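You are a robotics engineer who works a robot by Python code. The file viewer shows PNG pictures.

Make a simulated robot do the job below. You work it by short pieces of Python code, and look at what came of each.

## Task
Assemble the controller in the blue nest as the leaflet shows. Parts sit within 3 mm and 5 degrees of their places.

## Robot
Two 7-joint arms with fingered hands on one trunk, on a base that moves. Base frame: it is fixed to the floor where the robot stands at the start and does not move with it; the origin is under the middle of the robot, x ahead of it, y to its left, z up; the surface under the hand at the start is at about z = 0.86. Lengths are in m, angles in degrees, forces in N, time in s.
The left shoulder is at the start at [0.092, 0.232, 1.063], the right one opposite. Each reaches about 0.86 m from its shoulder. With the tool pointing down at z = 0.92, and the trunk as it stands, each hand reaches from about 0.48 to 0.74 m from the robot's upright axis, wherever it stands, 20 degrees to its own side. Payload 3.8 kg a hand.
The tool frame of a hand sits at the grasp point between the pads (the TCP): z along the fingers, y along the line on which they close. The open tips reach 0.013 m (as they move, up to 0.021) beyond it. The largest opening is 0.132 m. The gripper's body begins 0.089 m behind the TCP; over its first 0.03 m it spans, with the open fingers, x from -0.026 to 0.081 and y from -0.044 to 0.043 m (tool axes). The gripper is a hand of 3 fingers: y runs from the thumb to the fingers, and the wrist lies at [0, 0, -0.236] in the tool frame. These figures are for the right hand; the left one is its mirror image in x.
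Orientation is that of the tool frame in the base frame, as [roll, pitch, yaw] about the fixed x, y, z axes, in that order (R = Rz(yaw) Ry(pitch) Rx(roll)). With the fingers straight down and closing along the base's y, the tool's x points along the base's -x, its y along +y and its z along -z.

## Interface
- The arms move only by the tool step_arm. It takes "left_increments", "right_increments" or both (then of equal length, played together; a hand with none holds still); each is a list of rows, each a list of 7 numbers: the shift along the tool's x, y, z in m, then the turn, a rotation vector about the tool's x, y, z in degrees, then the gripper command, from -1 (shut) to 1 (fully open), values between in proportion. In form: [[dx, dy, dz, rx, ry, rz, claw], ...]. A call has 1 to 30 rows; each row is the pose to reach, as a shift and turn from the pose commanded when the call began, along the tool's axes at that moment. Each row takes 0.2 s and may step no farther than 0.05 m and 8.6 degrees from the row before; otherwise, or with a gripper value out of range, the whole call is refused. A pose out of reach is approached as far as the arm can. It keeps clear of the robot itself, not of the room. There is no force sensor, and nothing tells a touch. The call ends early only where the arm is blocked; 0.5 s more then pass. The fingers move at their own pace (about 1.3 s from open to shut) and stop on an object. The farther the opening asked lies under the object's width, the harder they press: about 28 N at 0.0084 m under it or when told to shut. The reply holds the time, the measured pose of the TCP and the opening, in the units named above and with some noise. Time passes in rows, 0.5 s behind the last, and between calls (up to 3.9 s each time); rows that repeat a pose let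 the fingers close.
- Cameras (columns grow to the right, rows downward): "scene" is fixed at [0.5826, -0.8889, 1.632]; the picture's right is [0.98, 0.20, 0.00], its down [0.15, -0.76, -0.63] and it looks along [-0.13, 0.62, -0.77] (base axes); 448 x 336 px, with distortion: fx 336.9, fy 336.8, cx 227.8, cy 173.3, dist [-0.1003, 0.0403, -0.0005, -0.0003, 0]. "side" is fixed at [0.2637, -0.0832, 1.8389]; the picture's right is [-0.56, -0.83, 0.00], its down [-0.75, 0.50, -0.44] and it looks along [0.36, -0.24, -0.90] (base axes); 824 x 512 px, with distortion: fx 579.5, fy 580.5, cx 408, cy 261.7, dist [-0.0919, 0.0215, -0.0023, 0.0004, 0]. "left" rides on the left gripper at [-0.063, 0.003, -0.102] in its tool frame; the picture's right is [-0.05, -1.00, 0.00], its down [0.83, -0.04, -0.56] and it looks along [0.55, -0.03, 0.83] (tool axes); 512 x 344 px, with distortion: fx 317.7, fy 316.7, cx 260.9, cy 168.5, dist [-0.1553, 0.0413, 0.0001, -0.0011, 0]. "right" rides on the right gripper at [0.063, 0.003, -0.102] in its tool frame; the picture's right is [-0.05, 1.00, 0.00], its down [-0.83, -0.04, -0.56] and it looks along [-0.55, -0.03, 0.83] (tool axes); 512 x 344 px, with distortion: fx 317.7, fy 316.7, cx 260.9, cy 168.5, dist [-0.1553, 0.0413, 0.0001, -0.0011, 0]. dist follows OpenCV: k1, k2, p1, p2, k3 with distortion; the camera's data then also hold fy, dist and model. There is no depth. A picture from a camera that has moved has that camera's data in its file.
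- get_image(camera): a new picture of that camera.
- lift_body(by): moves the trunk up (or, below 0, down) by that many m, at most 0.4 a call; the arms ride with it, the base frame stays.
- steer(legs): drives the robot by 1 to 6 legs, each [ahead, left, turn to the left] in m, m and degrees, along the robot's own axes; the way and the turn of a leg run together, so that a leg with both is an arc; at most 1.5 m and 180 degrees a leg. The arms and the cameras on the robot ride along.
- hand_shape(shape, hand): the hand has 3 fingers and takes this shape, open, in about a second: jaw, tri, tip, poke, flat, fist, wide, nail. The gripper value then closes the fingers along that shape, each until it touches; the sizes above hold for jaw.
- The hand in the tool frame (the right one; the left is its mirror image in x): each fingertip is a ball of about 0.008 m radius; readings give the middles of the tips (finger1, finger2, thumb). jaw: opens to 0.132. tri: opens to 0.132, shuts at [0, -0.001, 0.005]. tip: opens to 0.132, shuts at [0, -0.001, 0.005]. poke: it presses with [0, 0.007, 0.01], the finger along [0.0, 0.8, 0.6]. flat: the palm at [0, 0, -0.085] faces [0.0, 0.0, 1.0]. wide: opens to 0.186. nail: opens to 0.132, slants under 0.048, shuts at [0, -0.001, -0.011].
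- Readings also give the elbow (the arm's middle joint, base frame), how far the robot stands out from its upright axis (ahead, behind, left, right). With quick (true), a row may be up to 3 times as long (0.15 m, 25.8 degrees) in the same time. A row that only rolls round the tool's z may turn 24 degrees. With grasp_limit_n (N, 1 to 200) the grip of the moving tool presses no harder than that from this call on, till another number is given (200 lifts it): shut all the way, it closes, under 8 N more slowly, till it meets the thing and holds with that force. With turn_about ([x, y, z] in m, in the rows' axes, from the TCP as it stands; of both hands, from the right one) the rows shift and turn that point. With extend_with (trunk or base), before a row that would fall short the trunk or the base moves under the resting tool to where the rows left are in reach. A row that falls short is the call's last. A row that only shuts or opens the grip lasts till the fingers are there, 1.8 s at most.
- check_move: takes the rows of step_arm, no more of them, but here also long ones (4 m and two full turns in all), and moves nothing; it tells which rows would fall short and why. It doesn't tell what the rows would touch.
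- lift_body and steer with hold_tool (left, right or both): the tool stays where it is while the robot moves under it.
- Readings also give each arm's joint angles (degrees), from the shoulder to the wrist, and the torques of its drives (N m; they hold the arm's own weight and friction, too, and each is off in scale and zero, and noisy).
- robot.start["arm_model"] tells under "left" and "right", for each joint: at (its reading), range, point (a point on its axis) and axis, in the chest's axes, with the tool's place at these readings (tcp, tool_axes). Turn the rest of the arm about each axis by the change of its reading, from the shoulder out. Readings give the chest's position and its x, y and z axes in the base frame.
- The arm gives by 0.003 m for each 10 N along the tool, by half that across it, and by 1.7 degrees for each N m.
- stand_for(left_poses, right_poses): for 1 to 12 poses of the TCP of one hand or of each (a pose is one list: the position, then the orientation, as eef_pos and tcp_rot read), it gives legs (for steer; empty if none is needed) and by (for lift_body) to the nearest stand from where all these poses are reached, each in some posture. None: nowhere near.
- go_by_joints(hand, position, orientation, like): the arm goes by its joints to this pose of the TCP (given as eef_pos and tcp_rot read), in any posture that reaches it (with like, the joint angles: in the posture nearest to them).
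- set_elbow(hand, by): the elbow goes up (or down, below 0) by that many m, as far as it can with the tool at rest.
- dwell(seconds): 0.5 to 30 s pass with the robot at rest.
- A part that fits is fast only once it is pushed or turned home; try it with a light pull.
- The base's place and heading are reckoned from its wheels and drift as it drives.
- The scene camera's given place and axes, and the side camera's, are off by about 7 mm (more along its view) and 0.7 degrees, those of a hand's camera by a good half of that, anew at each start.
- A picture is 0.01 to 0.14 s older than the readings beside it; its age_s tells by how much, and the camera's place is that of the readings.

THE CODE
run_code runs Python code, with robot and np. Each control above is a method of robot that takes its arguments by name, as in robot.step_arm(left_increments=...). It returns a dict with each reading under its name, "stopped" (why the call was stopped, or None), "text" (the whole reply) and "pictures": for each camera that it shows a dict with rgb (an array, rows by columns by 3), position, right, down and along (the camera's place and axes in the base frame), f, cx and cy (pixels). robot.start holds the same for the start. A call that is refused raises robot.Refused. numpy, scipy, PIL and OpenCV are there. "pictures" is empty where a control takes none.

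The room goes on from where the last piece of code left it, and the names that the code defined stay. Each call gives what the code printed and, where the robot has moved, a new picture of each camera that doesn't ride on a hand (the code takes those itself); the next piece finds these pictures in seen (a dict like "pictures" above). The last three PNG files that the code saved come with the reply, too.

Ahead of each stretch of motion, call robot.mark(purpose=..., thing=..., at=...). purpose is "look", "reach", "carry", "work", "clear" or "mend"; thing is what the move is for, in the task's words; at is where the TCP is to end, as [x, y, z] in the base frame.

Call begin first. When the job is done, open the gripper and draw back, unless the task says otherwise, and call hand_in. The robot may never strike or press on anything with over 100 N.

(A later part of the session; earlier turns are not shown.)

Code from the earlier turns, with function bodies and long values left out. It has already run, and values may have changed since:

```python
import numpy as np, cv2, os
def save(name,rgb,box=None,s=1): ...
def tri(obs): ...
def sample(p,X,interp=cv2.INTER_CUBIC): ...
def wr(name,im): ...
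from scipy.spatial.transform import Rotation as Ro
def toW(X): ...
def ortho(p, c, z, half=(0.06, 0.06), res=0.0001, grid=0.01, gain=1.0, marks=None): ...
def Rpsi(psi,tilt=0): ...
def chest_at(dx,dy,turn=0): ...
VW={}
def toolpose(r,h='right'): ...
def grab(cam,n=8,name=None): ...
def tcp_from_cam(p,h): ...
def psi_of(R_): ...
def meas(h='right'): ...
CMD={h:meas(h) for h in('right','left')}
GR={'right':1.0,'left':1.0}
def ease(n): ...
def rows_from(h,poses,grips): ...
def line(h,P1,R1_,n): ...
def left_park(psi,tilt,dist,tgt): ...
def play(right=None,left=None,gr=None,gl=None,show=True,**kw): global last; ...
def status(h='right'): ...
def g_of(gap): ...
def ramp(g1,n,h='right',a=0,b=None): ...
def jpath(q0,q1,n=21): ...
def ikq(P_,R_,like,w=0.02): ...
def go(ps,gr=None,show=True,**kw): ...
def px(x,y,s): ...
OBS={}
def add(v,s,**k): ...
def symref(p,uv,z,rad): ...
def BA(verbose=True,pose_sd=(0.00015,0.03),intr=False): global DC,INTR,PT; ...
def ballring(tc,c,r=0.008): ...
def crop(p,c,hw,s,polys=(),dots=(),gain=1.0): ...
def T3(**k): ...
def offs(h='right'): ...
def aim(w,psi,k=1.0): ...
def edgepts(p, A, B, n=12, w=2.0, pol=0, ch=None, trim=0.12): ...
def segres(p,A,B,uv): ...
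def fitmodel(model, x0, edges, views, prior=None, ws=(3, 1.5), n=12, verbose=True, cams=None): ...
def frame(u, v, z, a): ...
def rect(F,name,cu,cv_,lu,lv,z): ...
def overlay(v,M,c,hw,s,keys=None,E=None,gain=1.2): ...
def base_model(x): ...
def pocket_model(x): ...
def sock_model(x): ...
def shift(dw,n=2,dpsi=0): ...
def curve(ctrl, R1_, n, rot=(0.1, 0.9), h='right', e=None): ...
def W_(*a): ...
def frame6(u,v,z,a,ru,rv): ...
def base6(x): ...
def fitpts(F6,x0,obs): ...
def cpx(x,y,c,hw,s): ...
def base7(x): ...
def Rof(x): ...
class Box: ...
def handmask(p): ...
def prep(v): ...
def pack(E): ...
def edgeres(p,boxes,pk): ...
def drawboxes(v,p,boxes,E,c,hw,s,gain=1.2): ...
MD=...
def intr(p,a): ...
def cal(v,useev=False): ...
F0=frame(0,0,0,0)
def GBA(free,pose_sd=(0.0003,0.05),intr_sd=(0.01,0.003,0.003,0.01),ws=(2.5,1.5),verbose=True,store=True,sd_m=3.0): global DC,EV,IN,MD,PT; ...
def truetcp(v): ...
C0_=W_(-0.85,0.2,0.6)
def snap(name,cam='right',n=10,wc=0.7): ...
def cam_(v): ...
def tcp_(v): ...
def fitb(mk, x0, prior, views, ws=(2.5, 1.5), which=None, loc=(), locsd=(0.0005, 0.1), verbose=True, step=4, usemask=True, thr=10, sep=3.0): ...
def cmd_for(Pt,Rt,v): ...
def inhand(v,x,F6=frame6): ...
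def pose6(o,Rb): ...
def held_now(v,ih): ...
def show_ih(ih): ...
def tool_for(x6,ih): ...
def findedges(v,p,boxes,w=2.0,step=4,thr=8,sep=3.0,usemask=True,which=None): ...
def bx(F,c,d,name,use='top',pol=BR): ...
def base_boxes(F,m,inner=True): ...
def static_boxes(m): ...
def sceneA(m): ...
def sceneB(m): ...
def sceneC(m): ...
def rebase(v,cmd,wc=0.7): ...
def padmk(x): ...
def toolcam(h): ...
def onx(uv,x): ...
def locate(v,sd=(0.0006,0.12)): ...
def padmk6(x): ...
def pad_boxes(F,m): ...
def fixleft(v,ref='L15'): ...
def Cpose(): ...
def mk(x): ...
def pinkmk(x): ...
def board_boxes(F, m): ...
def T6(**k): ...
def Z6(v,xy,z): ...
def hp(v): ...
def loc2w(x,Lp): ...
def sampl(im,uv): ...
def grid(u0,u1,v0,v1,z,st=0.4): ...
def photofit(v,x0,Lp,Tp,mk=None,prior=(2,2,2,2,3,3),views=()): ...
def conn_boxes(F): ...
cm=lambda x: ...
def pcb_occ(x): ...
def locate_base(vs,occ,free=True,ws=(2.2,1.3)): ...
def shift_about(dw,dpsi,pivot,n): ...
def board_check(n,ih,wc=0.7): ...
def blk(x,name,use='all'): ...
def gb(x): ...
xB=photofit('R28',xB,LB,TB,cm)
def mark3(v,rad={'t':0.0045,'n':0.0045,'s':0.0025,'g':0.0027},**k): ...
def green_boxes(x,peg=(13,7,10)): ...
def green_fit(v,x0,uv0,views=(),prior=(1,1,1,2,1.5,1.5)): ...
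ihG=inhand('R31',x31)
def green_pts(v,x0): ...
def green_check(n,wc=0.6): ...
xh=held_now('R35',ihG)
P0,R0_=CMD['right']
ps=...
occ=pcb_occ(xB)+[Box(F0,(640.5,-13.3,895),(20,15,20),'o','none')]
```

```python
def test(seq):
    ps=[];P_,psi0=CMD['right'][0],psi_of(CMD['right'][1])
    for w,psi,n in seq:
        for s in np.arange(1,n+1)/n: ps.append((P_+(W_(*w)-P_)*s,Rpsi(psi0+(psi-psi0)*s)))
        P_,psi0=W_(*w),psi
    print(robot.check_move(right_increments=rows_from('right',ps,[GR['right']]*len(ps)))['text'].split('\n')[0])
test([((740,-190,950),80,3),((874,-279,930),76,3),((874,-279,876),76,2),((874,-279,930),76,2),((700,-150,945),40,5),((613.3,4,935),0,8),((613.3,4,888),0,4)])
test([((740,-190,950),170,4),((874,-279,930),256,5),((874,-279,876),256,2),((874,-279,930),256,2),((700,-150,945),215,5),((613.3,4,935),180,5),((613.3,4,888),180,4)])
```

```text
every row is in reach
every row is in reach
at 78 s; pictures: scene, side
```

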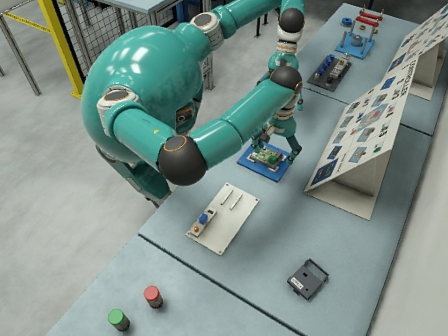

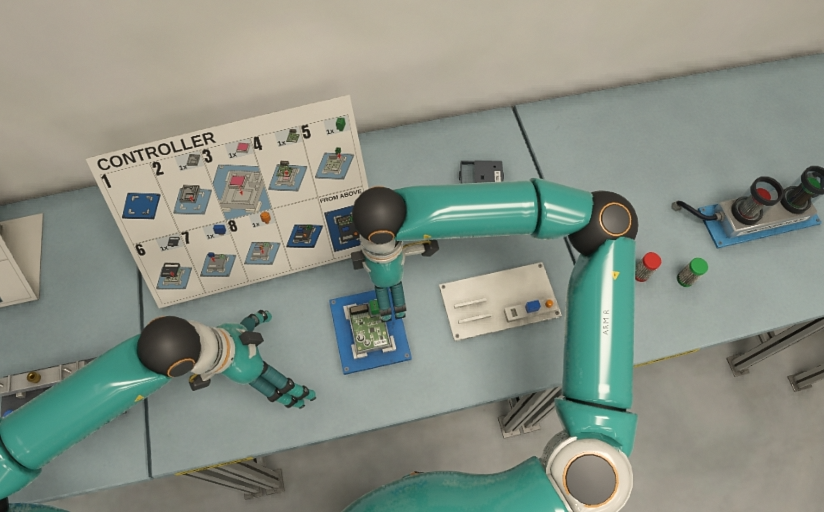

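```python
robot.mark(purpose='reach',thing='cover',at=[float(a) for a in W_(874,-279.5,876)])
Pg=W_(874,-279.5,905)-C0_
P0,R0_=CMD['right']
ps=curve([W_(700,-150,960),Pg+W_(-10,5,45),Pg],Rpsi(256),24,(0.0,1.0))
rv=Ro.from_matrix(R0_.T@Rpsi(256)).as_rotvec(); tt=np.arange(1,25)/24; bb=np.cumsum(np.r_[0.4,0.8,np.ones(19),0.8,0.5,0.2]);bb/=bb[-1]
ps=[(p_,R0_@Ro.from_rotvec(rv*b).as_matrix()) for (p_,_),b in zip(ps,bb)]
print([round(psi_of(r_)) for _,r_ in ps])
go(ps,gr=g_of(0.078))
snap('R37'); save('a.png',VW['R37']['rgb'],None,3)
```

```text
[93, 99, 107, 115, 122, 130, 137, 145, 153, 160, 168, 176, 183, 191, 199, 206, 214, 222, 229, 237, 245, 251, 254, 256]
t 83.5 TCP W [ 875.2384 -278.8032  903.9462] psi 255.76 | meas-cmd mm [ 0.3884  0.8968 -0.4538] rot [-0.24 -0.03 -0.24]
  read-cam [-0.1372 -1.2925 -0.5462] gap 0.077 tips [[0.0118, 0.0469, 0.0047], [-0.0113, 0.0474, 0.0044], [-0.0001, -0.0484, 0.0035]]
  q [116.2, 60.7, -71.9, 47.6, -87.7, 98.2, -146.5] tau [15.61, 5.36, 3.69, 0.98, -0.06, 0.07, 0.16] chest [0.209, -0.0752, 1.0481]
at 83 s; pictures: scene, side, a.png
```

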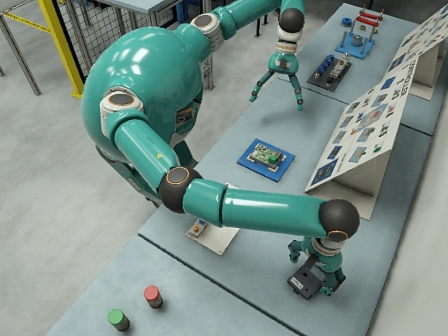

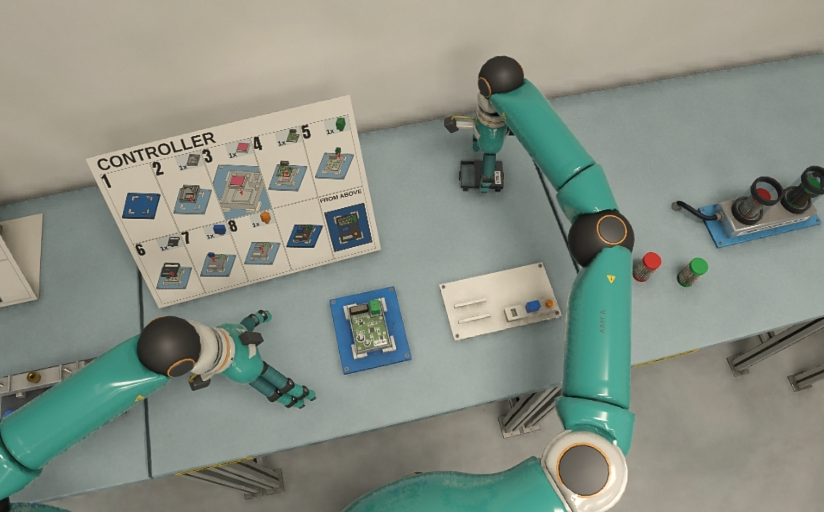

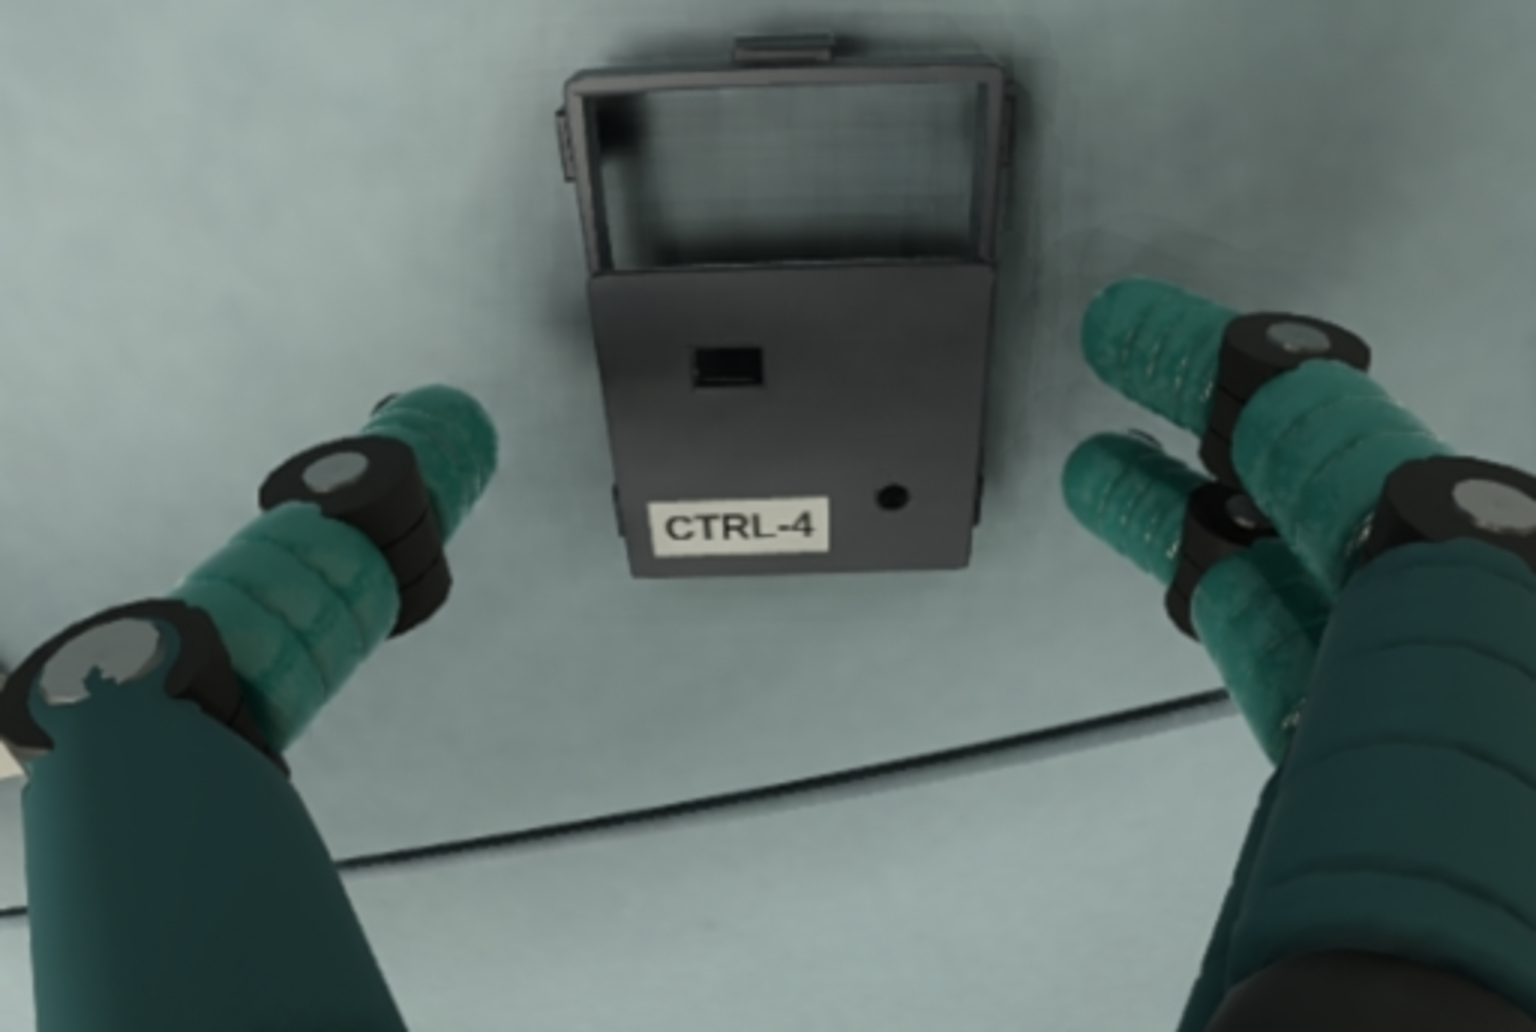

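```python
DK=(-.33,-.33,-.33)
CM=dict(L=84,W=60,pe=15.5,pt=2,wh=7,t=2.5,h1u=0.2,h1v=9,h1l=6.5,h1w=10.5,lbu=-30,lbv=10,lbl=11.5,lbw=30,legu=32,legw=10,legt=2,lego=1.5,legtop=-6,legbot=-17,endw=14)
def cover_boxes(F,m,legs=True):
    L,Wd,t=m['L'],m['W'],m['t']; zc=-m['pt']-m['wh']/2
    B=[bx(F,((m['pe']-L/2)/2,0,-m['pt']/2),(m['pe']+L/2,Wd,m['pt']),'plate',(1,3,5),DK)]
    B+=[bx(F,(0,s*(Wd-t)/2,zc),(L,t,m['wh']),'wall','all',None) for s in(1,-1)]+[bx(F,(s*(L-t)/2,0,zc),(t,Wd-2*t,m['wh']),'wall','all',None) for s in(1,-1)]
    B.append(bx(F,(m['h1u'],m['h1v'],-0.04),(m['h1l'],m['h1w'],0.1),'hole','top',DK))
    B.append(bx(F,(m['lbu'],m['lbv'],0.0),(m['lbl'],m['lbw'],0.1),'label','top',(.33,.33,.33)))
    if legs:
        h=m['legtop']-m['legbot']; z=(m['legtop']+m['legbot'])/2
        B+=[bx(F,(su*m['legu'],sv*(Wd/2+m['lego']),z),(m['legw'],m['legt'],h),'leg','all',None) for su in(1,-1) for sv in(1,-1)]
        B+=[bx(F,(su*(L/2+m['lego']),0,z),(m['legt'],m['endw'],h),'leg','all',None) for su in(1,-1)]
    return B
def lortho(v,x6,z,half=(50,38),res=0.08,gain=1.5,grid=5,c=(0,0)):
    nu=int(2*half[0]/res);nv=int(2*half[1]/res); uu=c[0]+half[0]-(np.arange(nu)+.5)*res; vv=c[1]+half[1]-(np.arange(nv)+.5)*res
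    Lp=np.stack([*np.meshgrid(uu,vv,indexing='ij'),np.full((nu,nv),z)],-1).reshape(-1,3)
    im=np.clip(sample(cam_(v),loc2w(x6,Lp).reshape(nu,nv,3))*gain,0,255).astype(np.uint8).copy(); ov=im.copy()
    for a in np.arange(-100,100,grid):
        y=int((c[0]+half[0]-a)/res);x=int((c[1]+half[1]-a)/res); cv2.line(ov,(0,y),(nv,y),(255,255,0),1);cv2.line(ov,(x,0),(x,nu),(255,255,0),1)
    im=cv2.addWeighted(im,.78,ov,.22,0)
    for a in np.arange(-100,100,grid):
        y=int((c[0]+half[0]-a)/res);x=int((c[1]+half[1]-a)/res); cv2.putText(im,str(a),(0,y-2),0,.4,(255,0,0),1);cv2.putText(im,str(a),(x+2,12),0,.4,(255,0,0),1)
    return im
xv,E,B=fitb(lambda x:cover_boxes(frame(*x),CM,False),[874,-279.5,877.8,76],[2,2,0.5,2],['R37'],ws=(6,3,1.5),which=['plate'],step=3,sep=0.1,usemask=False)
wr('a.png',lortho('R37',np.r_[xv,0,0],0,gain=1.8))
wr('b.png',drawboxes('R37',cam_('R37'),cover_boxes(frame(*xv),CM),E['R37'],(262,102),(90,100),6.5,1.8))
```

```text
x [ 876.21 -278.65  880.16   74.79] sd [0.17 0.31 0.39 0.26]
   R37 82 med 0.19
at 83 s; pictures: a.png, b.png
```

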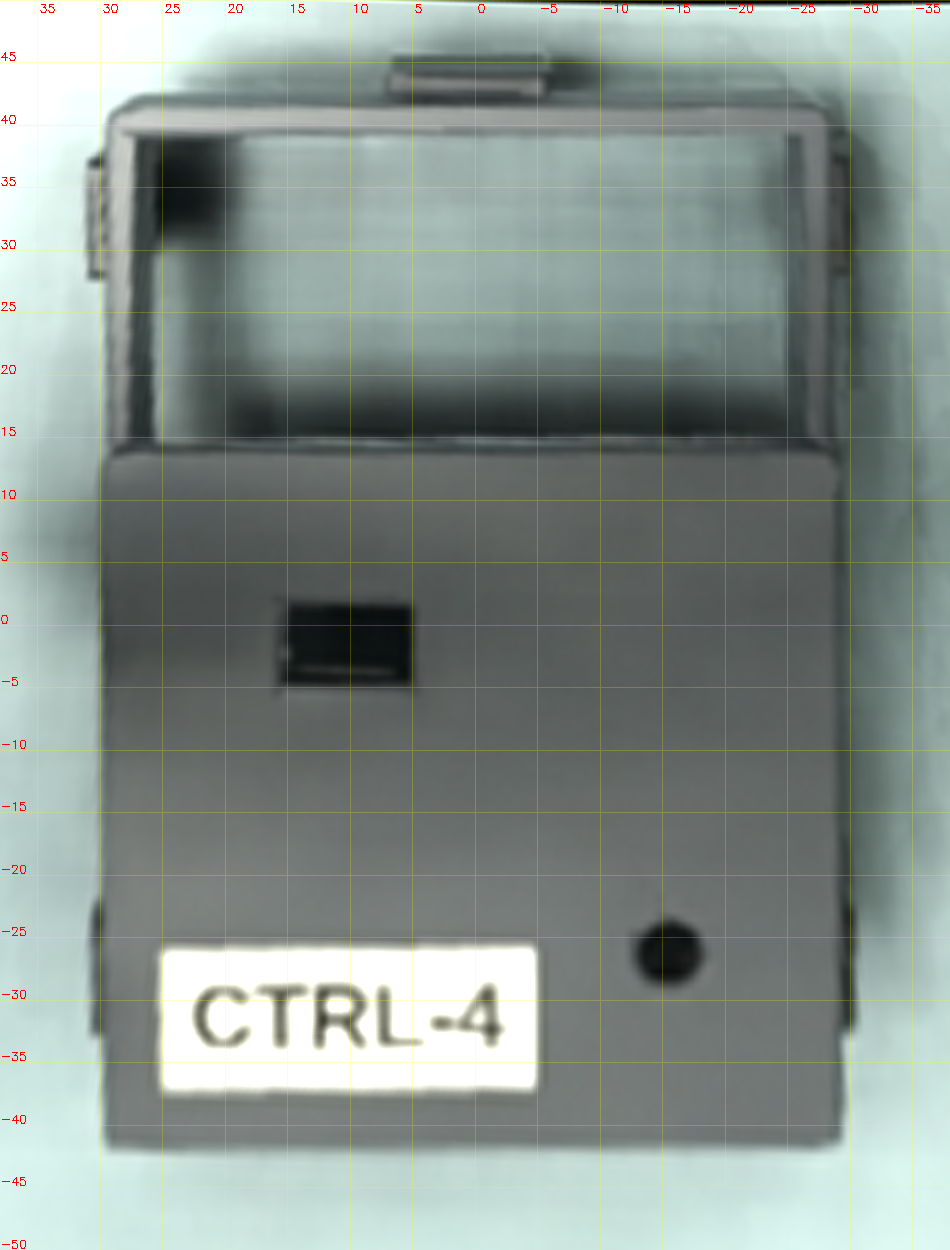

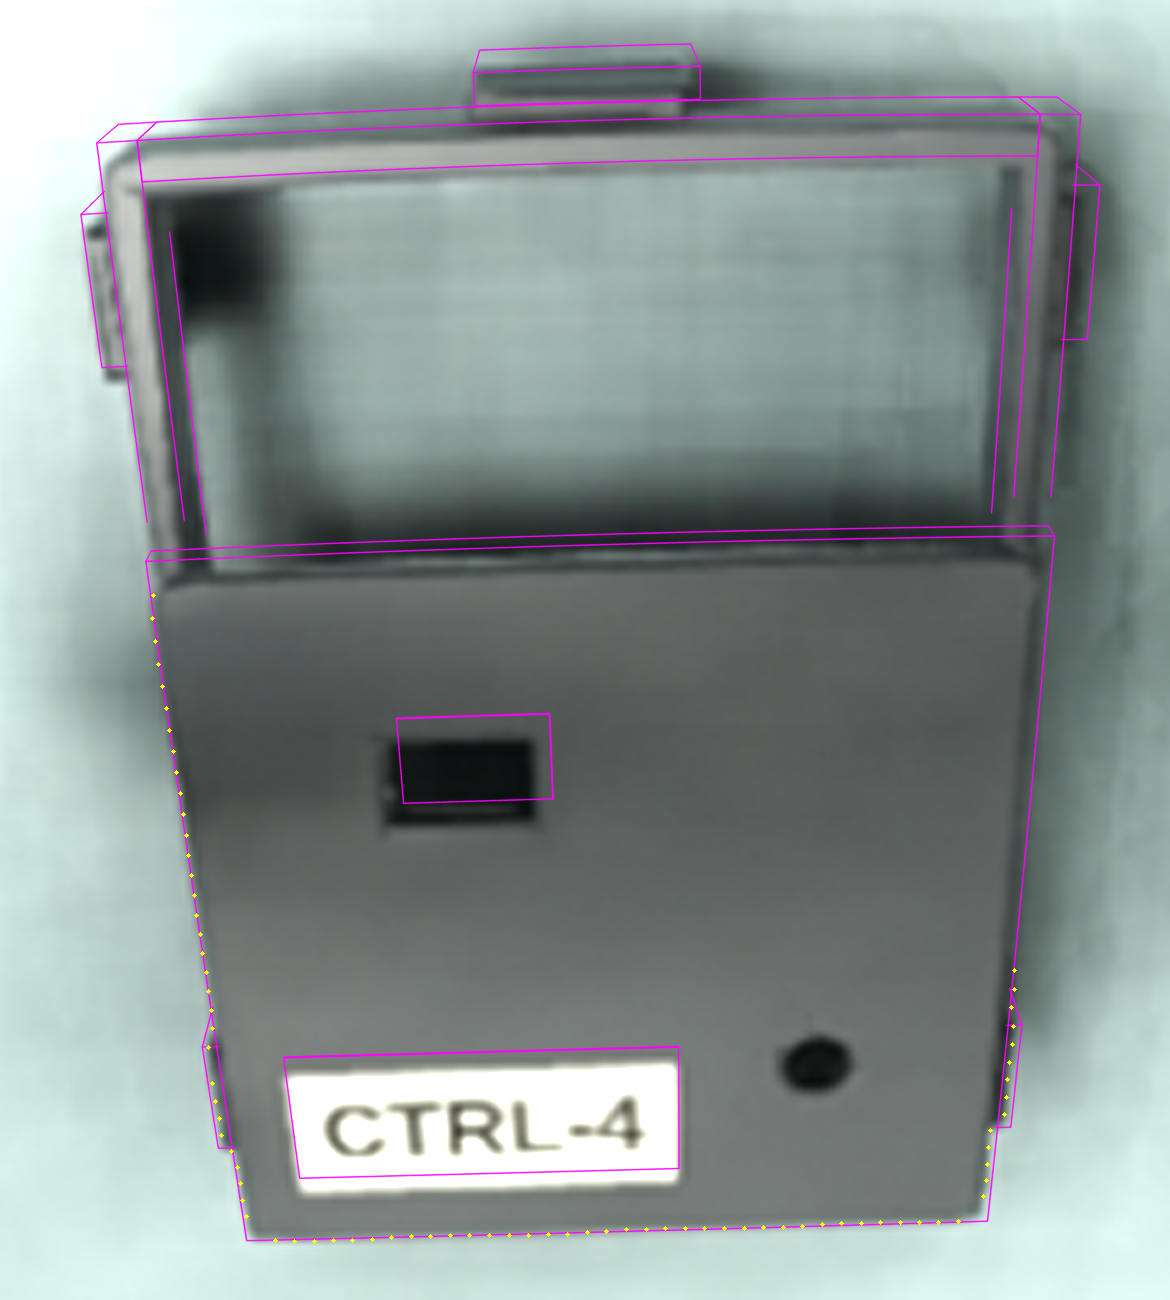

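```python
for k,xy in(('chole1',(728,367)),('chole2',(892,497))):
    add('R37',3,**{k:xy}); OBS[('R37',k)]=symref(cam_('R37'),OBS[('R37',k)],0.878,0.006 if k=='chole1' else 0.004)
    X_,e=tri([(cam_(v),OBS[(v,k)]) for v in('R37','R2','R1')]); print(k,toW(X_)*1000,e)
CM.update(pe=14.3,h1u=-1.6,h1v=10.3,h1l=6.6,h1w=10.7,lbu=-31.5,lbv=10.2,lbl=11.6,lbw=30.3,lego=1.3,endw=13,L=83.6,W=59.6)
keys=['pe','h1u','h1v','h1l','h1w','lbu','lbv','lbl','lbw','L','W']
def cmk(x):
    m=dict(CM); m.update(zip(keys,x[4:])); B=cover_boxes(frame(*x[:4]),m)
    for b in B:
        if b.name=='wall': b.use='top'; 
        if b.name=='leg': b.use='none'
    B[3].use=(5,7); B[3].pol=None
    return B
xv2,E,B=fitb(cmk,[875.6,-279.3,878,74.9]+[CM[k] for k in keys],[1,1,1,1]+[0.7]*9+[0.3,0.3],['R37','R2','R1'],ws=(3,2,1.3),step=3,sep=1.5,usemask=False,loc=('R37','R2','R1'),locsd=(0.0004,0.07))
CM.update(zip(keys,xv2[4:]))
wr('a.png',lortho('R37',np.r_[xv2[:4],0,0],0,gain=1.8))
wr('b.png',np.hstack([drawboxes('R37',cam_('R37'),B,E['R37'],(262,102),(90,100),5,1.8),drawboxes('R2',cam_('R2'),B,E['R2'],(38,87),(38,50),10,1.8)]))
```

```text
chole1 [ 865.3033 -277.6305  878.2644] [0.79, 0.48, 0.37]
chole2 [ 883.7514 -308.3282  878.8284] [0.71, 0.52, 0.19]
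x [ 875.44 -278.82  878.62   75.21   14.3    -1.18    9.58    6.56   10.    -31.19    9.96   11.3    30.15   83.61   59.59] sd [0.41 0.42 0.54 0.11 0.7  0.09 0.1  0.13 0.16 0.12 0.1  0.14 0.14 0.19 0.15]
   R37 235 med 0.15 [-0.21 -0.52  0.24  0.09 -0.02 -0.02]
   R2 61 med 0.14 [-0.04 -0.07 -0.39 -0.01 -0.08  0.01]
   R1 12 med 0.09 [-0.07  0.14  0.   -0.05 -0.02  0.02]
at 83 s; pictures: a.png, b.png
```

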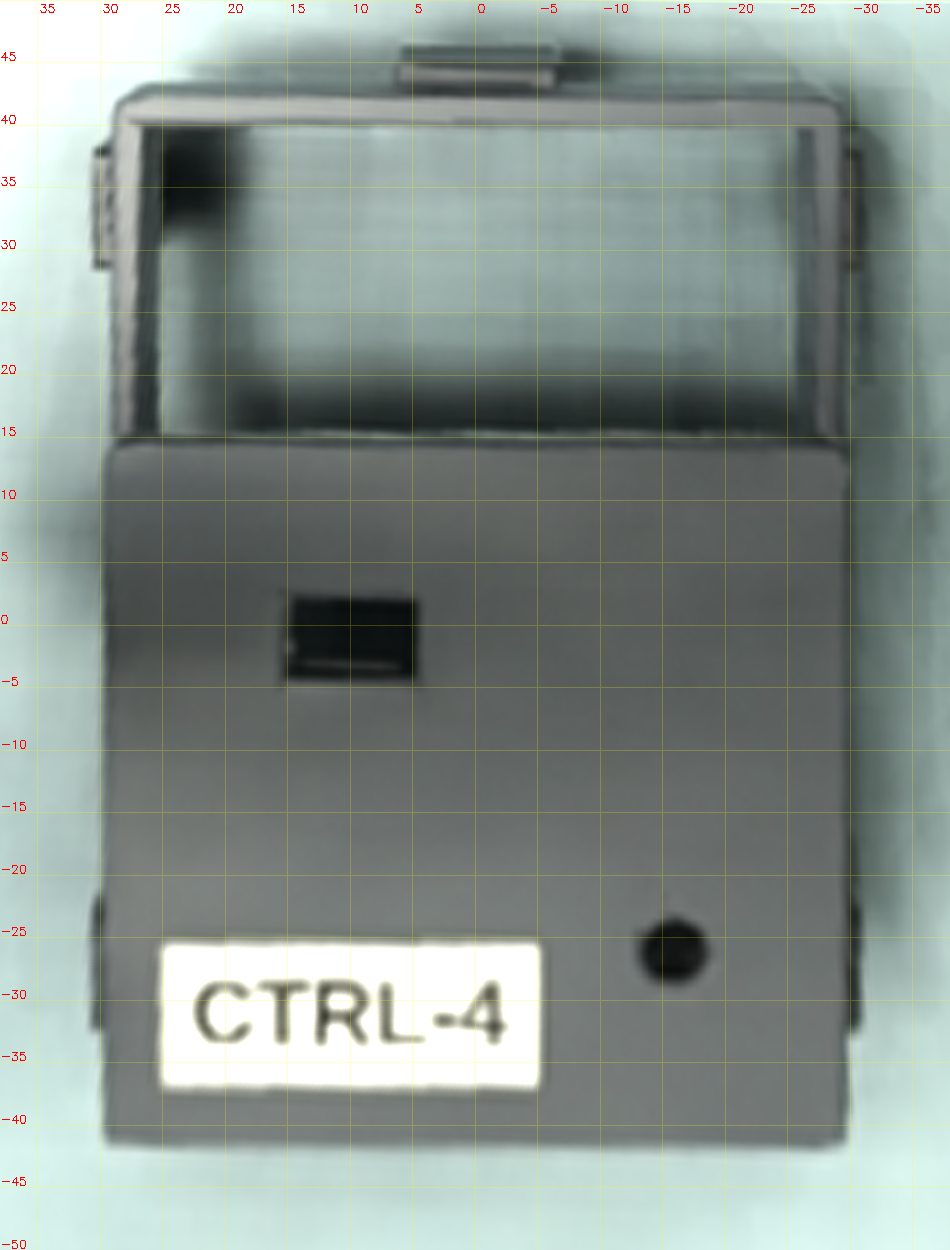

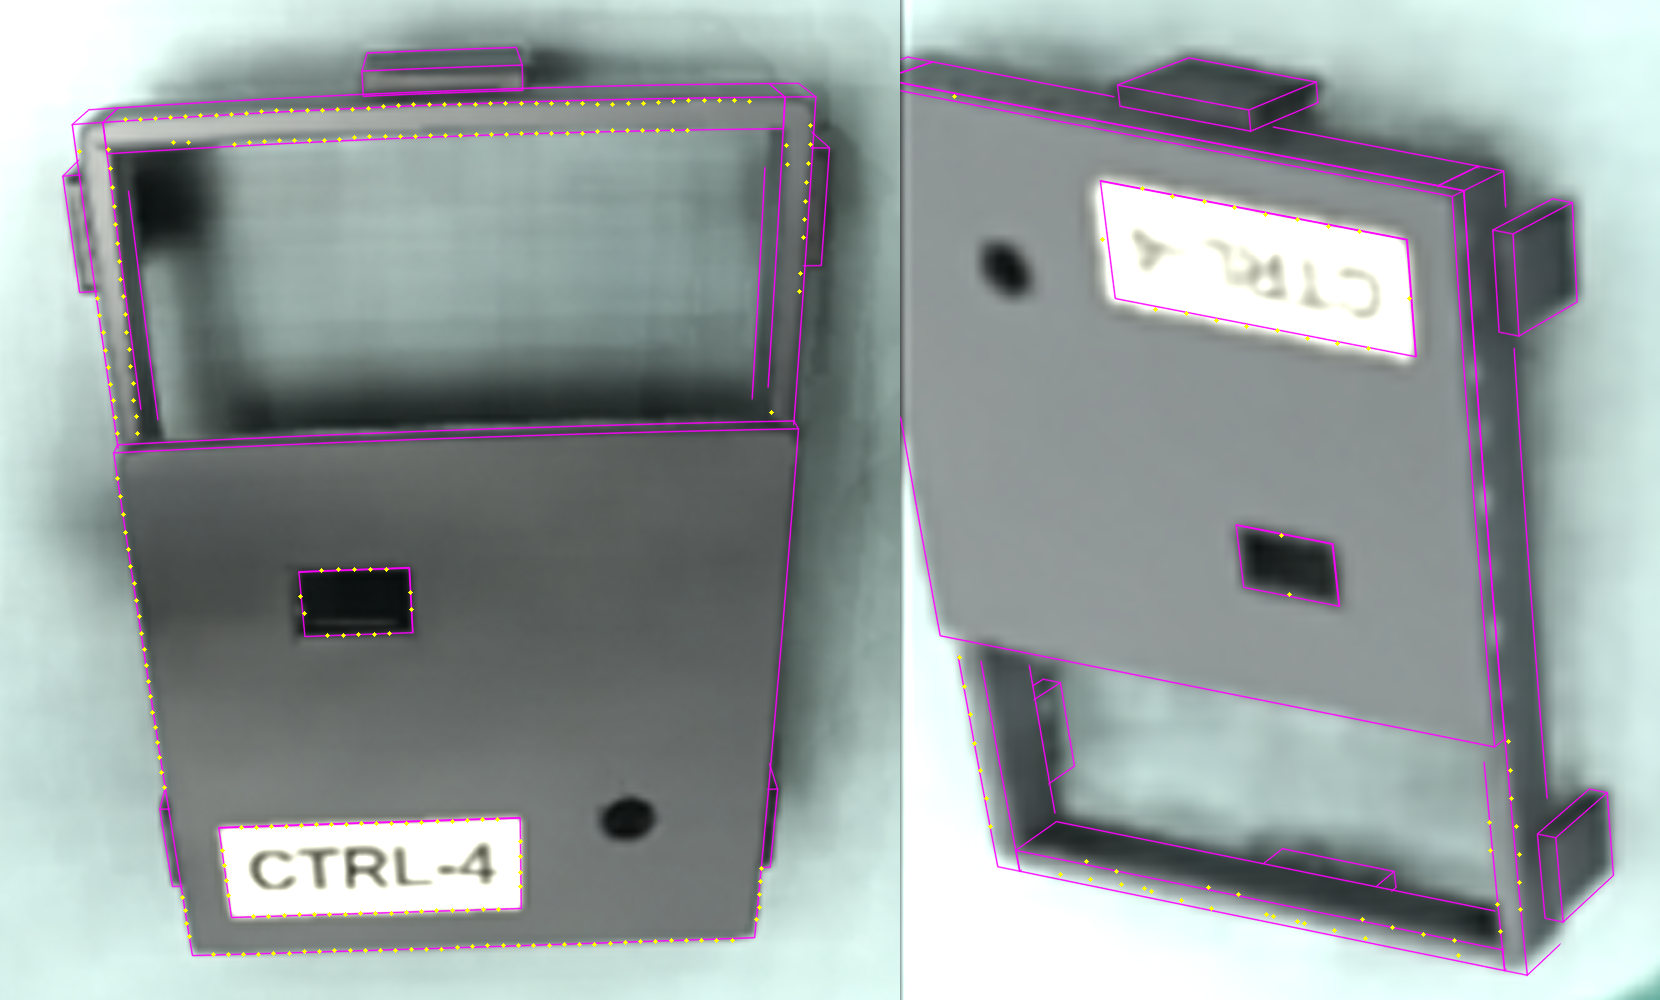

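```python
Fv=frame(xv2[0],xv2[1],878.4,xv2[3])
Pc,Rc_=cmd_for(Fv((-3,0,-1.4)),Rpsi(180+xv2[3]),'R37')
ps=line('right',Pc,Rc_,4)
go(ps+[ps[-1]]*2,gr=[g_of(a) for a in(0.076,0.074,0.072,0.068,0.062)]+[-1],grasp_limit_n=12)
snap('R38')
def cov6(x,legs='none'):
    B=cover_boxes(frame6(*x),CM)
    for b in B:
        if b.name=='wall': b.use='top'
        if b.name=='leg': b.use=legs
    return B
x38,E,B=fitb(cov6,np.r_[xv2[:2],878.4,xv2[3],0,0],[1.5,1.5,1,1.5,0.3,0.3],['R38'],ws=(5,3,1.3),step=3,sep=1.5); ihV=inhand('R38',x38); show_ih(ihV)
robot.mark(purpose='carry',thing='cover',at=[float(a) for a in W_(610.3,4,893)])
P0,R0_=CMD['right']
go([(P0+W_(0,0,dz),R0_) for dz in(3,9,16)])
snap('R39')
x39,E,B=fitb(cov6,held_now('R39',ihV),[1.5,1.5,1,1.5,1,1],['R39'],ws=(3,1.3),step=3,sep=1.5); ihV2=inhand('R39',x39); show_ih(ihV2)
wr('a.png',drawboxes('R39',cam_('R39'),B,E['R39'],(258,135),(135,125),5,1.6))
```

```text
t 86.0 TCP W [ 876.0851 -282.3198  878.3464] psi 255.23 | meas-cmd mm [0.8228 0.3105 1.0418] rot [ 0.02  0.05 -0.22]
  read-cam [ 0.7088 -0.2323 -0.0464] gap 0.0553 tips [[0.0121, 0.0357, 0.0049], [-0.0118, 0.0358, 0.0046], [0.0002, -0.0358, 0.0043]]
  q [113.4, 60.7, -71.8, 48.1, -87.5, 95.6, -146.1] tau [15.98, 5.83, 4.35, 1.3, 0.1, 0.16, 0.1] chest [0.209, -0.0752, 1.0481]
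x [ 875.61 -279.74  879.07   75.18   -0.1     0.22] sd [0.04 0.05 0.1  0.06 0.2  0.12]
   R38 266 med 0.21 
in hand [ 2.75 -0.01 -1.02] [-0.22 -0.37  0.06]
t 87.0 TCP W [ 876.0311 -282.9469  893.6206] psi 255.29 | meas-cmd mm [ 0.7688 -0.3166  0.3159] rot [ 0.05  0.08 -0.16]
  read-cam [0.2894 1.0699 0.5794] gap 0.0551 tips [[0.0121, 0.0357, 0.0049], [-0.0118, 0.0358, 0.0046], [0.0002, -0.0358, 0.0043]]
  q [115.1, 60.6, -71.7, 47.0, -87.6, 97.3, -146.6] tau [16.2, 4.78, 4.2, 1.24, 0.02, 0.2, 0.01] chest [0.209, -0.0752, 1.0481]
x [ 875.57 -279.88  894.92   75.29   -0.23    0.24] sd [0.05 0.05 0.11 0.06 0.29 0.14]
   R39 256 med 0.22 
in hand [ 2.79 -0.04 -1.09] [-0.39 -0.41  0.  ]
at 87 s; pictures: scene, side, a.png
```

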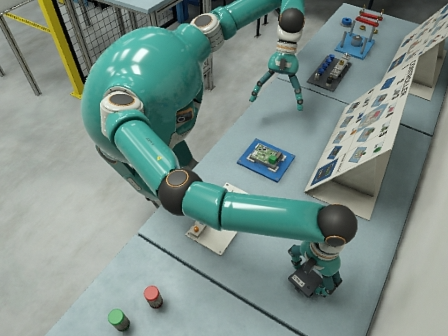

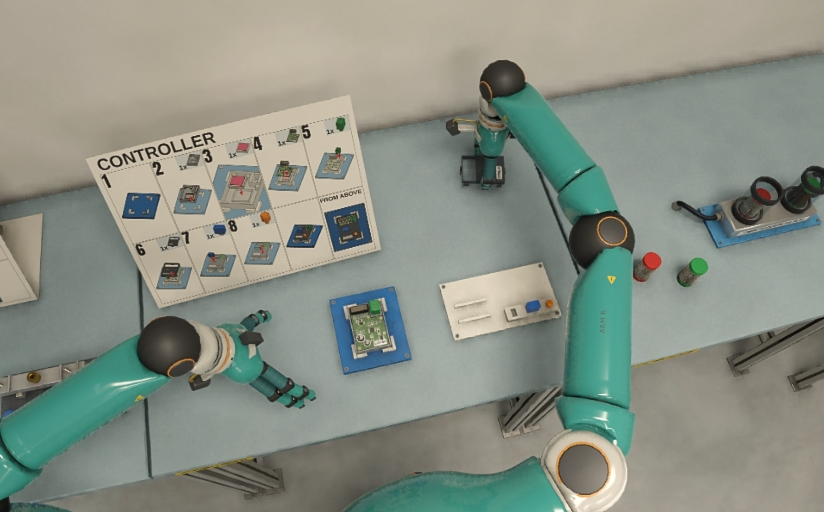

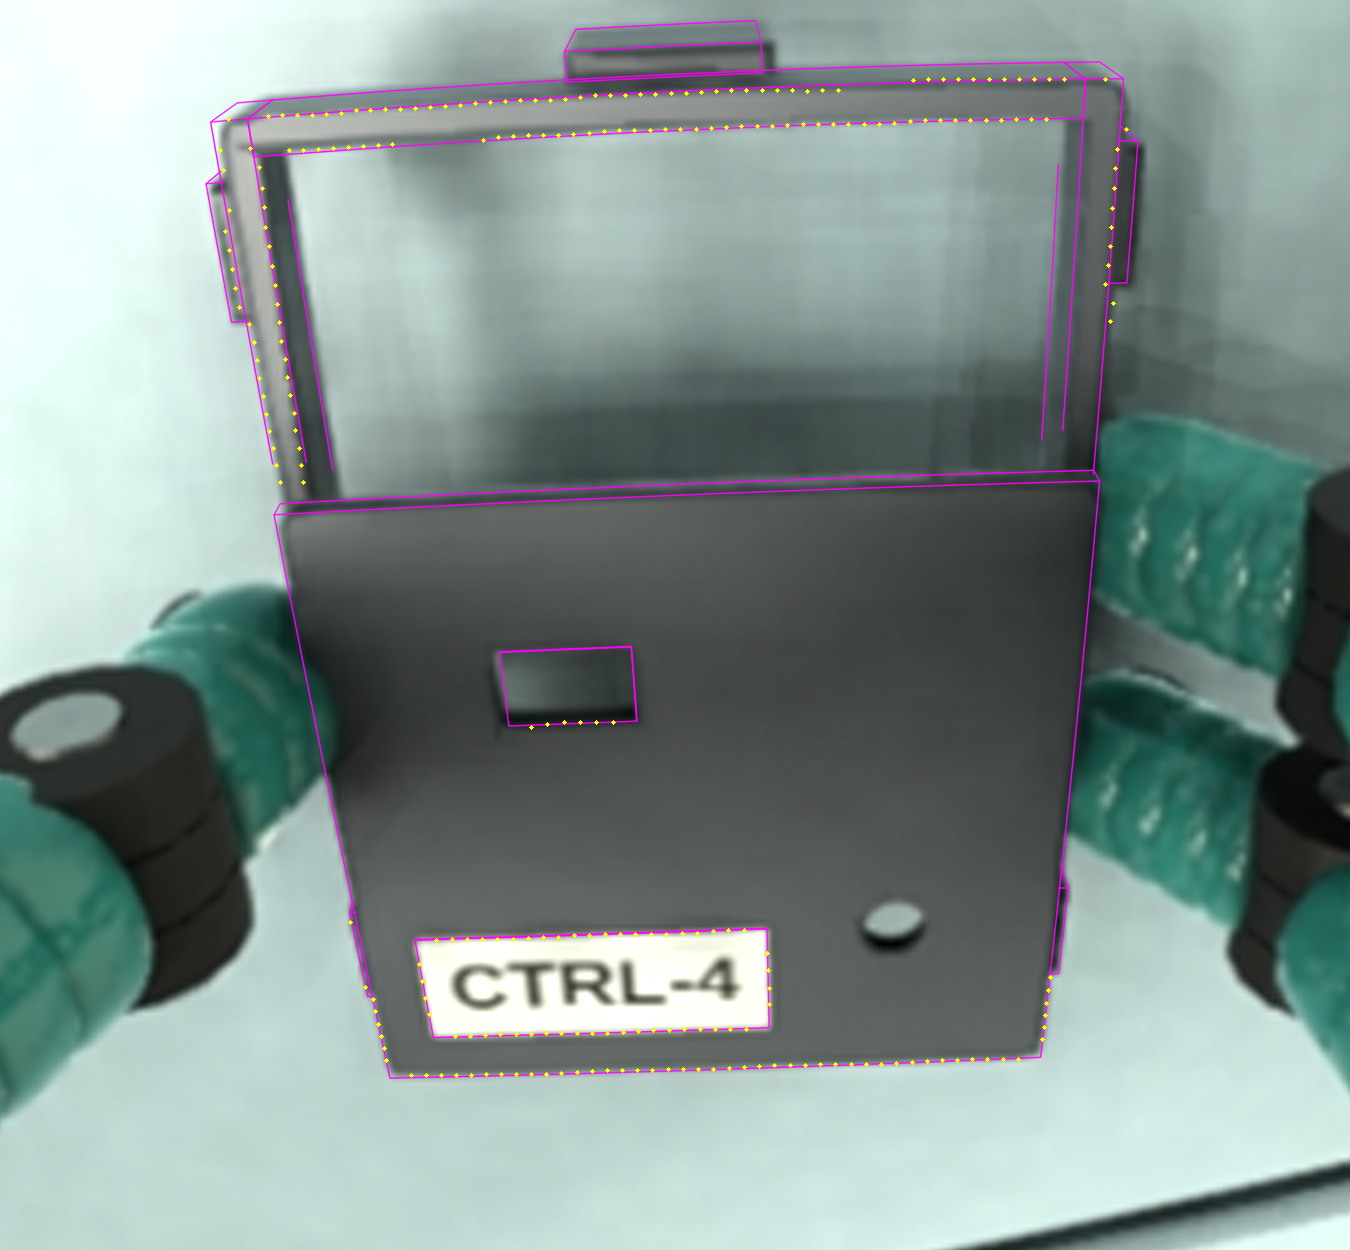

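```python
ihV3=((ihV[0]+ihV2[0])/2,np.diag([1.,-1,-1]))
Pt,Rt=tool_for([613.3,3.9,906,0.0,0,0],ihV3); Pc=Pt-C0_
ps=curve([W_(865,-275,935),W_(690,-140,945),Pc+W_(0,0,38),Pc+W_(0,0,22),Pc],Rt,20,(0.1,0.72))
print(np.array([toW(p_)*1000 for p_,_ in ps[-8:]]).round(1))
go(ps)
snap('R40'); snap('L40','left'); fixleft('L40')
def green_occ(Fb_): return [Box(Fb_,(27.06,-17.2,10.2),(20,15,20.4),'o','none')]
def inner_occ(x): 
    Fb_=frame(*x[:4]); return [Box(Fb_,(-12.3,0,-3.4),(53.3,54,2),'o','none'),Box(Fb_,(26.7,10.5,-3.4),(24.7,33,2),'o','none'),Box(Fb_,(32.2,10.1,3.4),(11,30,11.4),'o','none')]+green_occ(Fb_)
def mkc(x): return static_boxes(MD)+base_boxes(frame(*x[:4]),MD)+inner_occ(x)+cov6(x[4:])
def cover_check(n,wc=0.7,ih=None,x0=None):
    xh=held_now('R'+n,ih or ihV3) if x0 is None else x0
    x,E,B=fitb(mkc,np.r_[Cpose(),xh],[0.5,0.5,0.03,0.5,1,1,0.7,1,0.5,0.5],['R'+n,'L'+n],ws=(2.5,1.3),loc=('R'+n,'L'+n),locsd=(0.0006,0.12),step=3,sep=2.0)
    show_ih(inhand('R'+n,x[4:])); print('TCP',toW(tcp_('R'+n)[0])*1000,'cmd',toW(CMD['right'][0]+C0_)*1000)
    wr('a.png',drawboxes('R'+n,cam_('R'+n),B,E['R'+n],(258,125),(150,125),4.8,1.6))
    wr('b.png',np.vstack([drawboxes('L'+n,cam_('L'+n),B,E['L'+n],(256,165),(80,42),7,1.5)[::-1,::-1],crop(VW['L'+n],(256,165),(80,42),7,gain=1.5)[::-1,::-1]]))
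    return x
x40=cover_check('40')
```

```text
[[659.2 -82.8 943.9]
 [645.5 -58.7 943.5]
 [633.3 -36.3 942.6]
 [622.3 -16.3 940.9]
 [613.    0.7 937.3]
 [611.4   3.7 923.1]
 [611.4   3.7 911.3]
 [611.4   3.7 904.3]]
t 91.5 TCP W [610.9311   4.7508 904.5839] psi 179.98 | meas-cmd mm [-0.4483  1.0747  0.242 ] rot [ 0.22  0.52 -0.02]
  read-cam [ 1.0879 -0.7576 -0.0839] gap 0.0551 tips [[0.0121, 0.0357, 0.0049], [-0.0118, 0.0358, 0.0046], [0.0002, -0.0358, 0.0043]]
  q [123.9, 51.9, -73.3, 110.9, -76.7, 91.5, 3.0] tau [13.24, 4.03, 5.95, 1.06, -0.02, 0.14, 0.2] chest [0.2081, -0.0743, 1.0501]
x [613.93   3.95 884.68   0.11 613.65   4.14 906.45  -0.31   0.5    0.55] sd [0.08 0.18 0.03 0.18 0.08 0.09 0.14 0.09 0.24 0.16]
   R40 396 med 0.16 [-0.54  0.29  0.09  0.06  0.14 -0.03]
   L40 163 med 0.35 [ 0.1  -0.05 -0.01 -0.05  0.01  0.06]
in hand [ 3.17  0.27 -1.62] [ 0.38 -0.09  0.39]
TCP [610.4725   4.4019 904.8569] cmd [610.5294   3.8761 904.942 ]
at 91 s; pictures: scene, side, a.png, b.png
```

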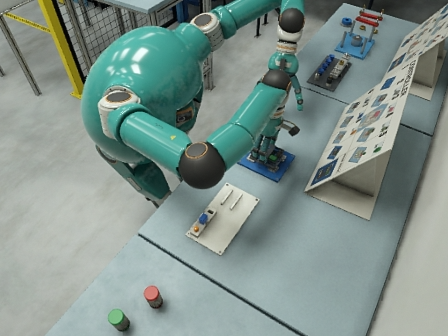

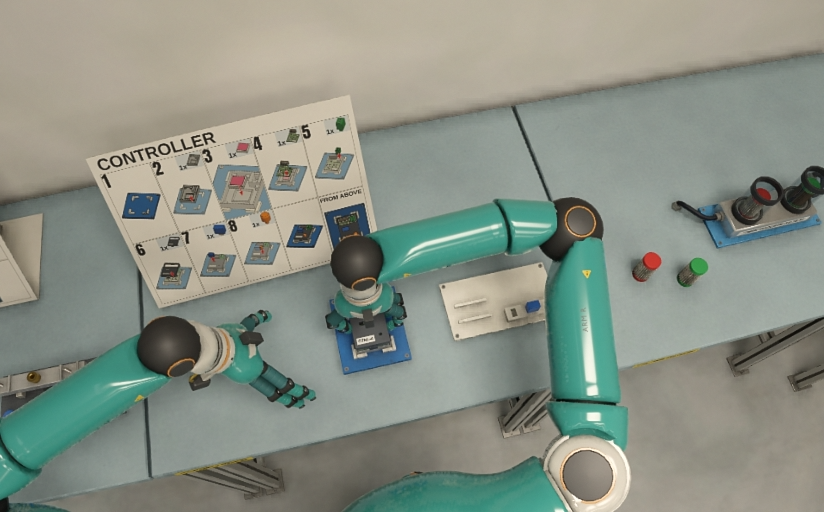

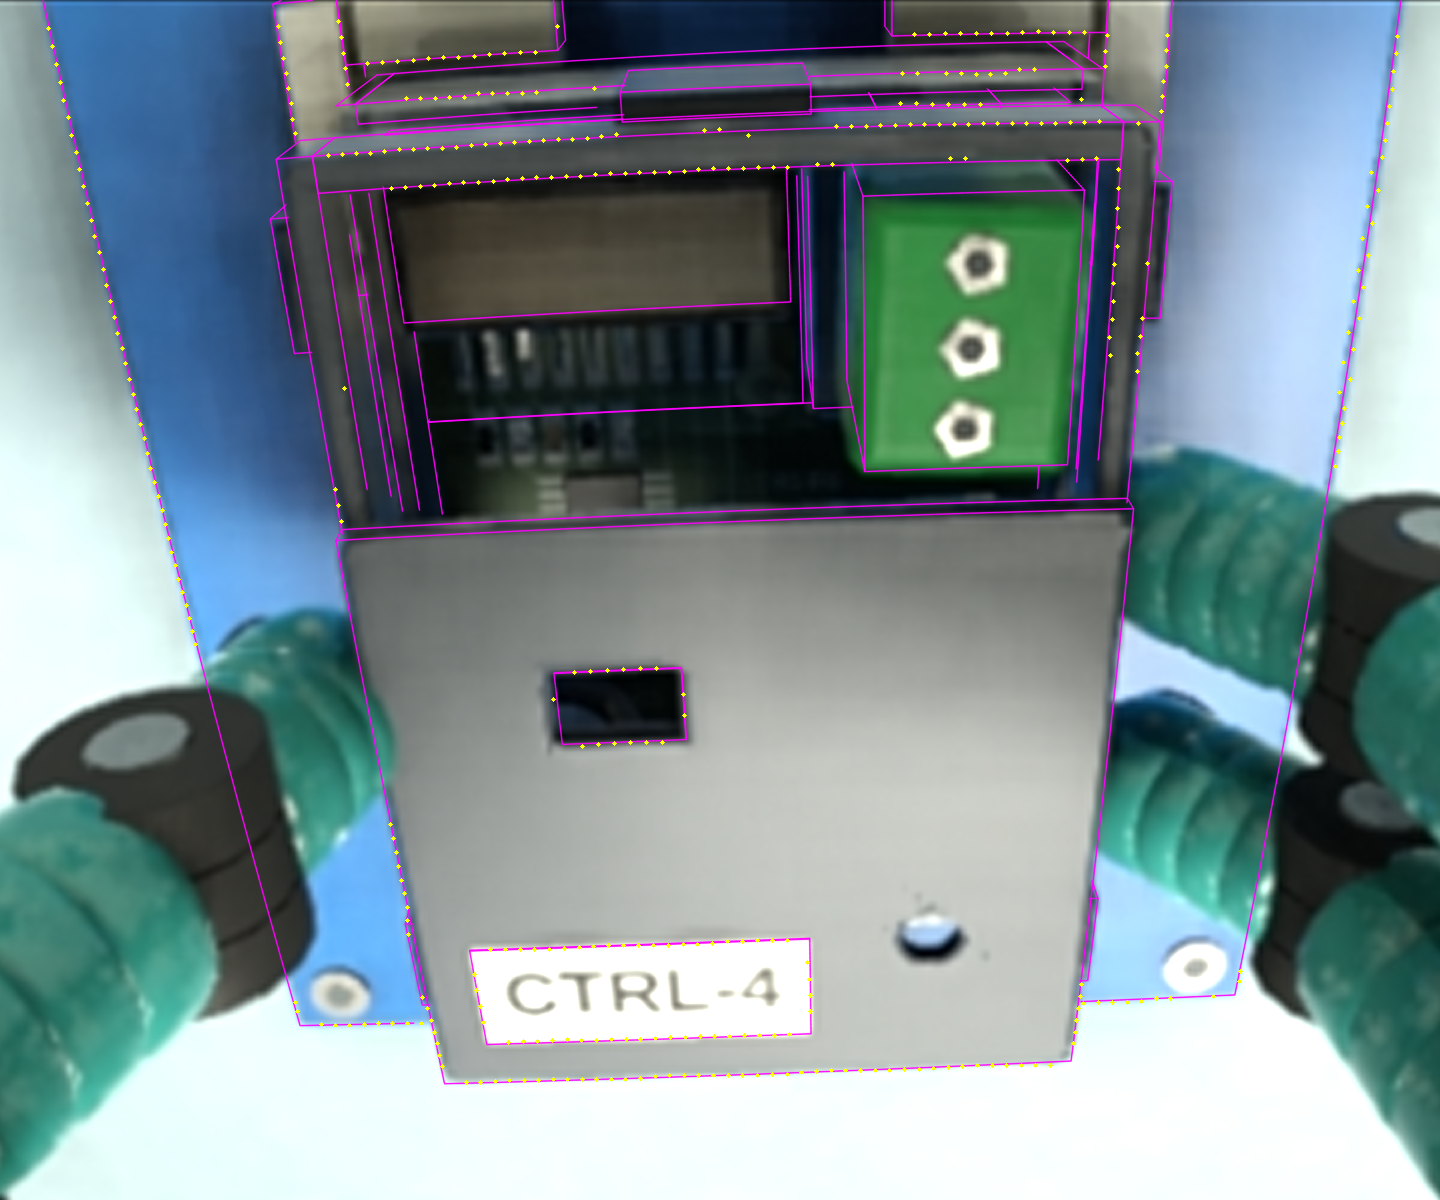

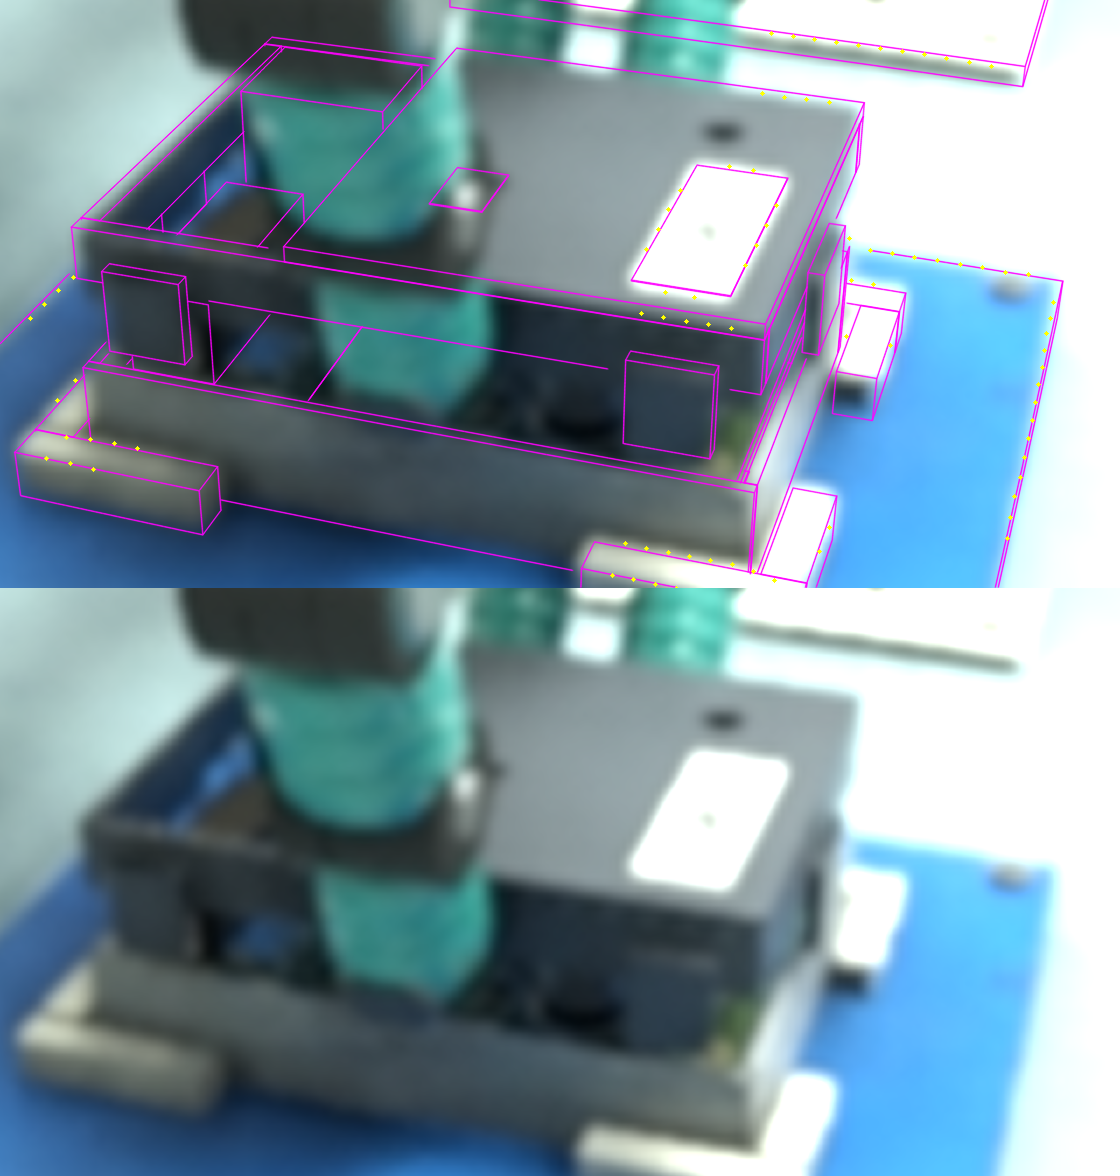

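```python
import inspect
status()
print(CM)
```

```text
t 91.5 TCP W [610.9311   4.7508 904.5839] psi 179.98 | meas-cmd mm [-0.4483  1.0747  0.242 ] rot [ 0.22  0.52 -0.02]
  read-cam [ 1.0879 -0.7576 -0.0839] gap 0.0551 tips [[0.0121, 0.0357, 0.0049], [-0.0118, 0.0358, 0.0046], [0.0002, -0.0358, 0.0043]]
  q [123.9, 51.9, -73.3, 110.9, -76.7, 91.5, 3.0] tau [13.24, 4.03, 5.95, 1.06, -0.02, 0.14, 0.2] chest [0.2081, -0.0743, 1.0501]
{'L': np.float64(83.61447596257838), 'W': np.float64(59.58961665845678), 'pe': np.float64(14.30001929444036), 'pt': 2, 'wh': 7, 't': 2.5, 'h1u': np.float64(-1.176246615808094), 'h1v': np.float64(9.582995140327439), 'h1l': np.float64(6.563728163942997), 'h1w': np.float64(10.000146579871583), 'lbu': np.float64(-31.19088709846909), 'lbv': np.float64(9.963334823405246), 'lbl': np.float64(11.304483088261884), 'lbw': np.float64(30.147846148733706), 'legu': 32, 'legw': 10, 'legt': 2, 'lego': 1.3, 'legtop': -6, 'legbot': -17, 'endw': 13}
at 91 s; pictures: none, as the robot has not moved
```

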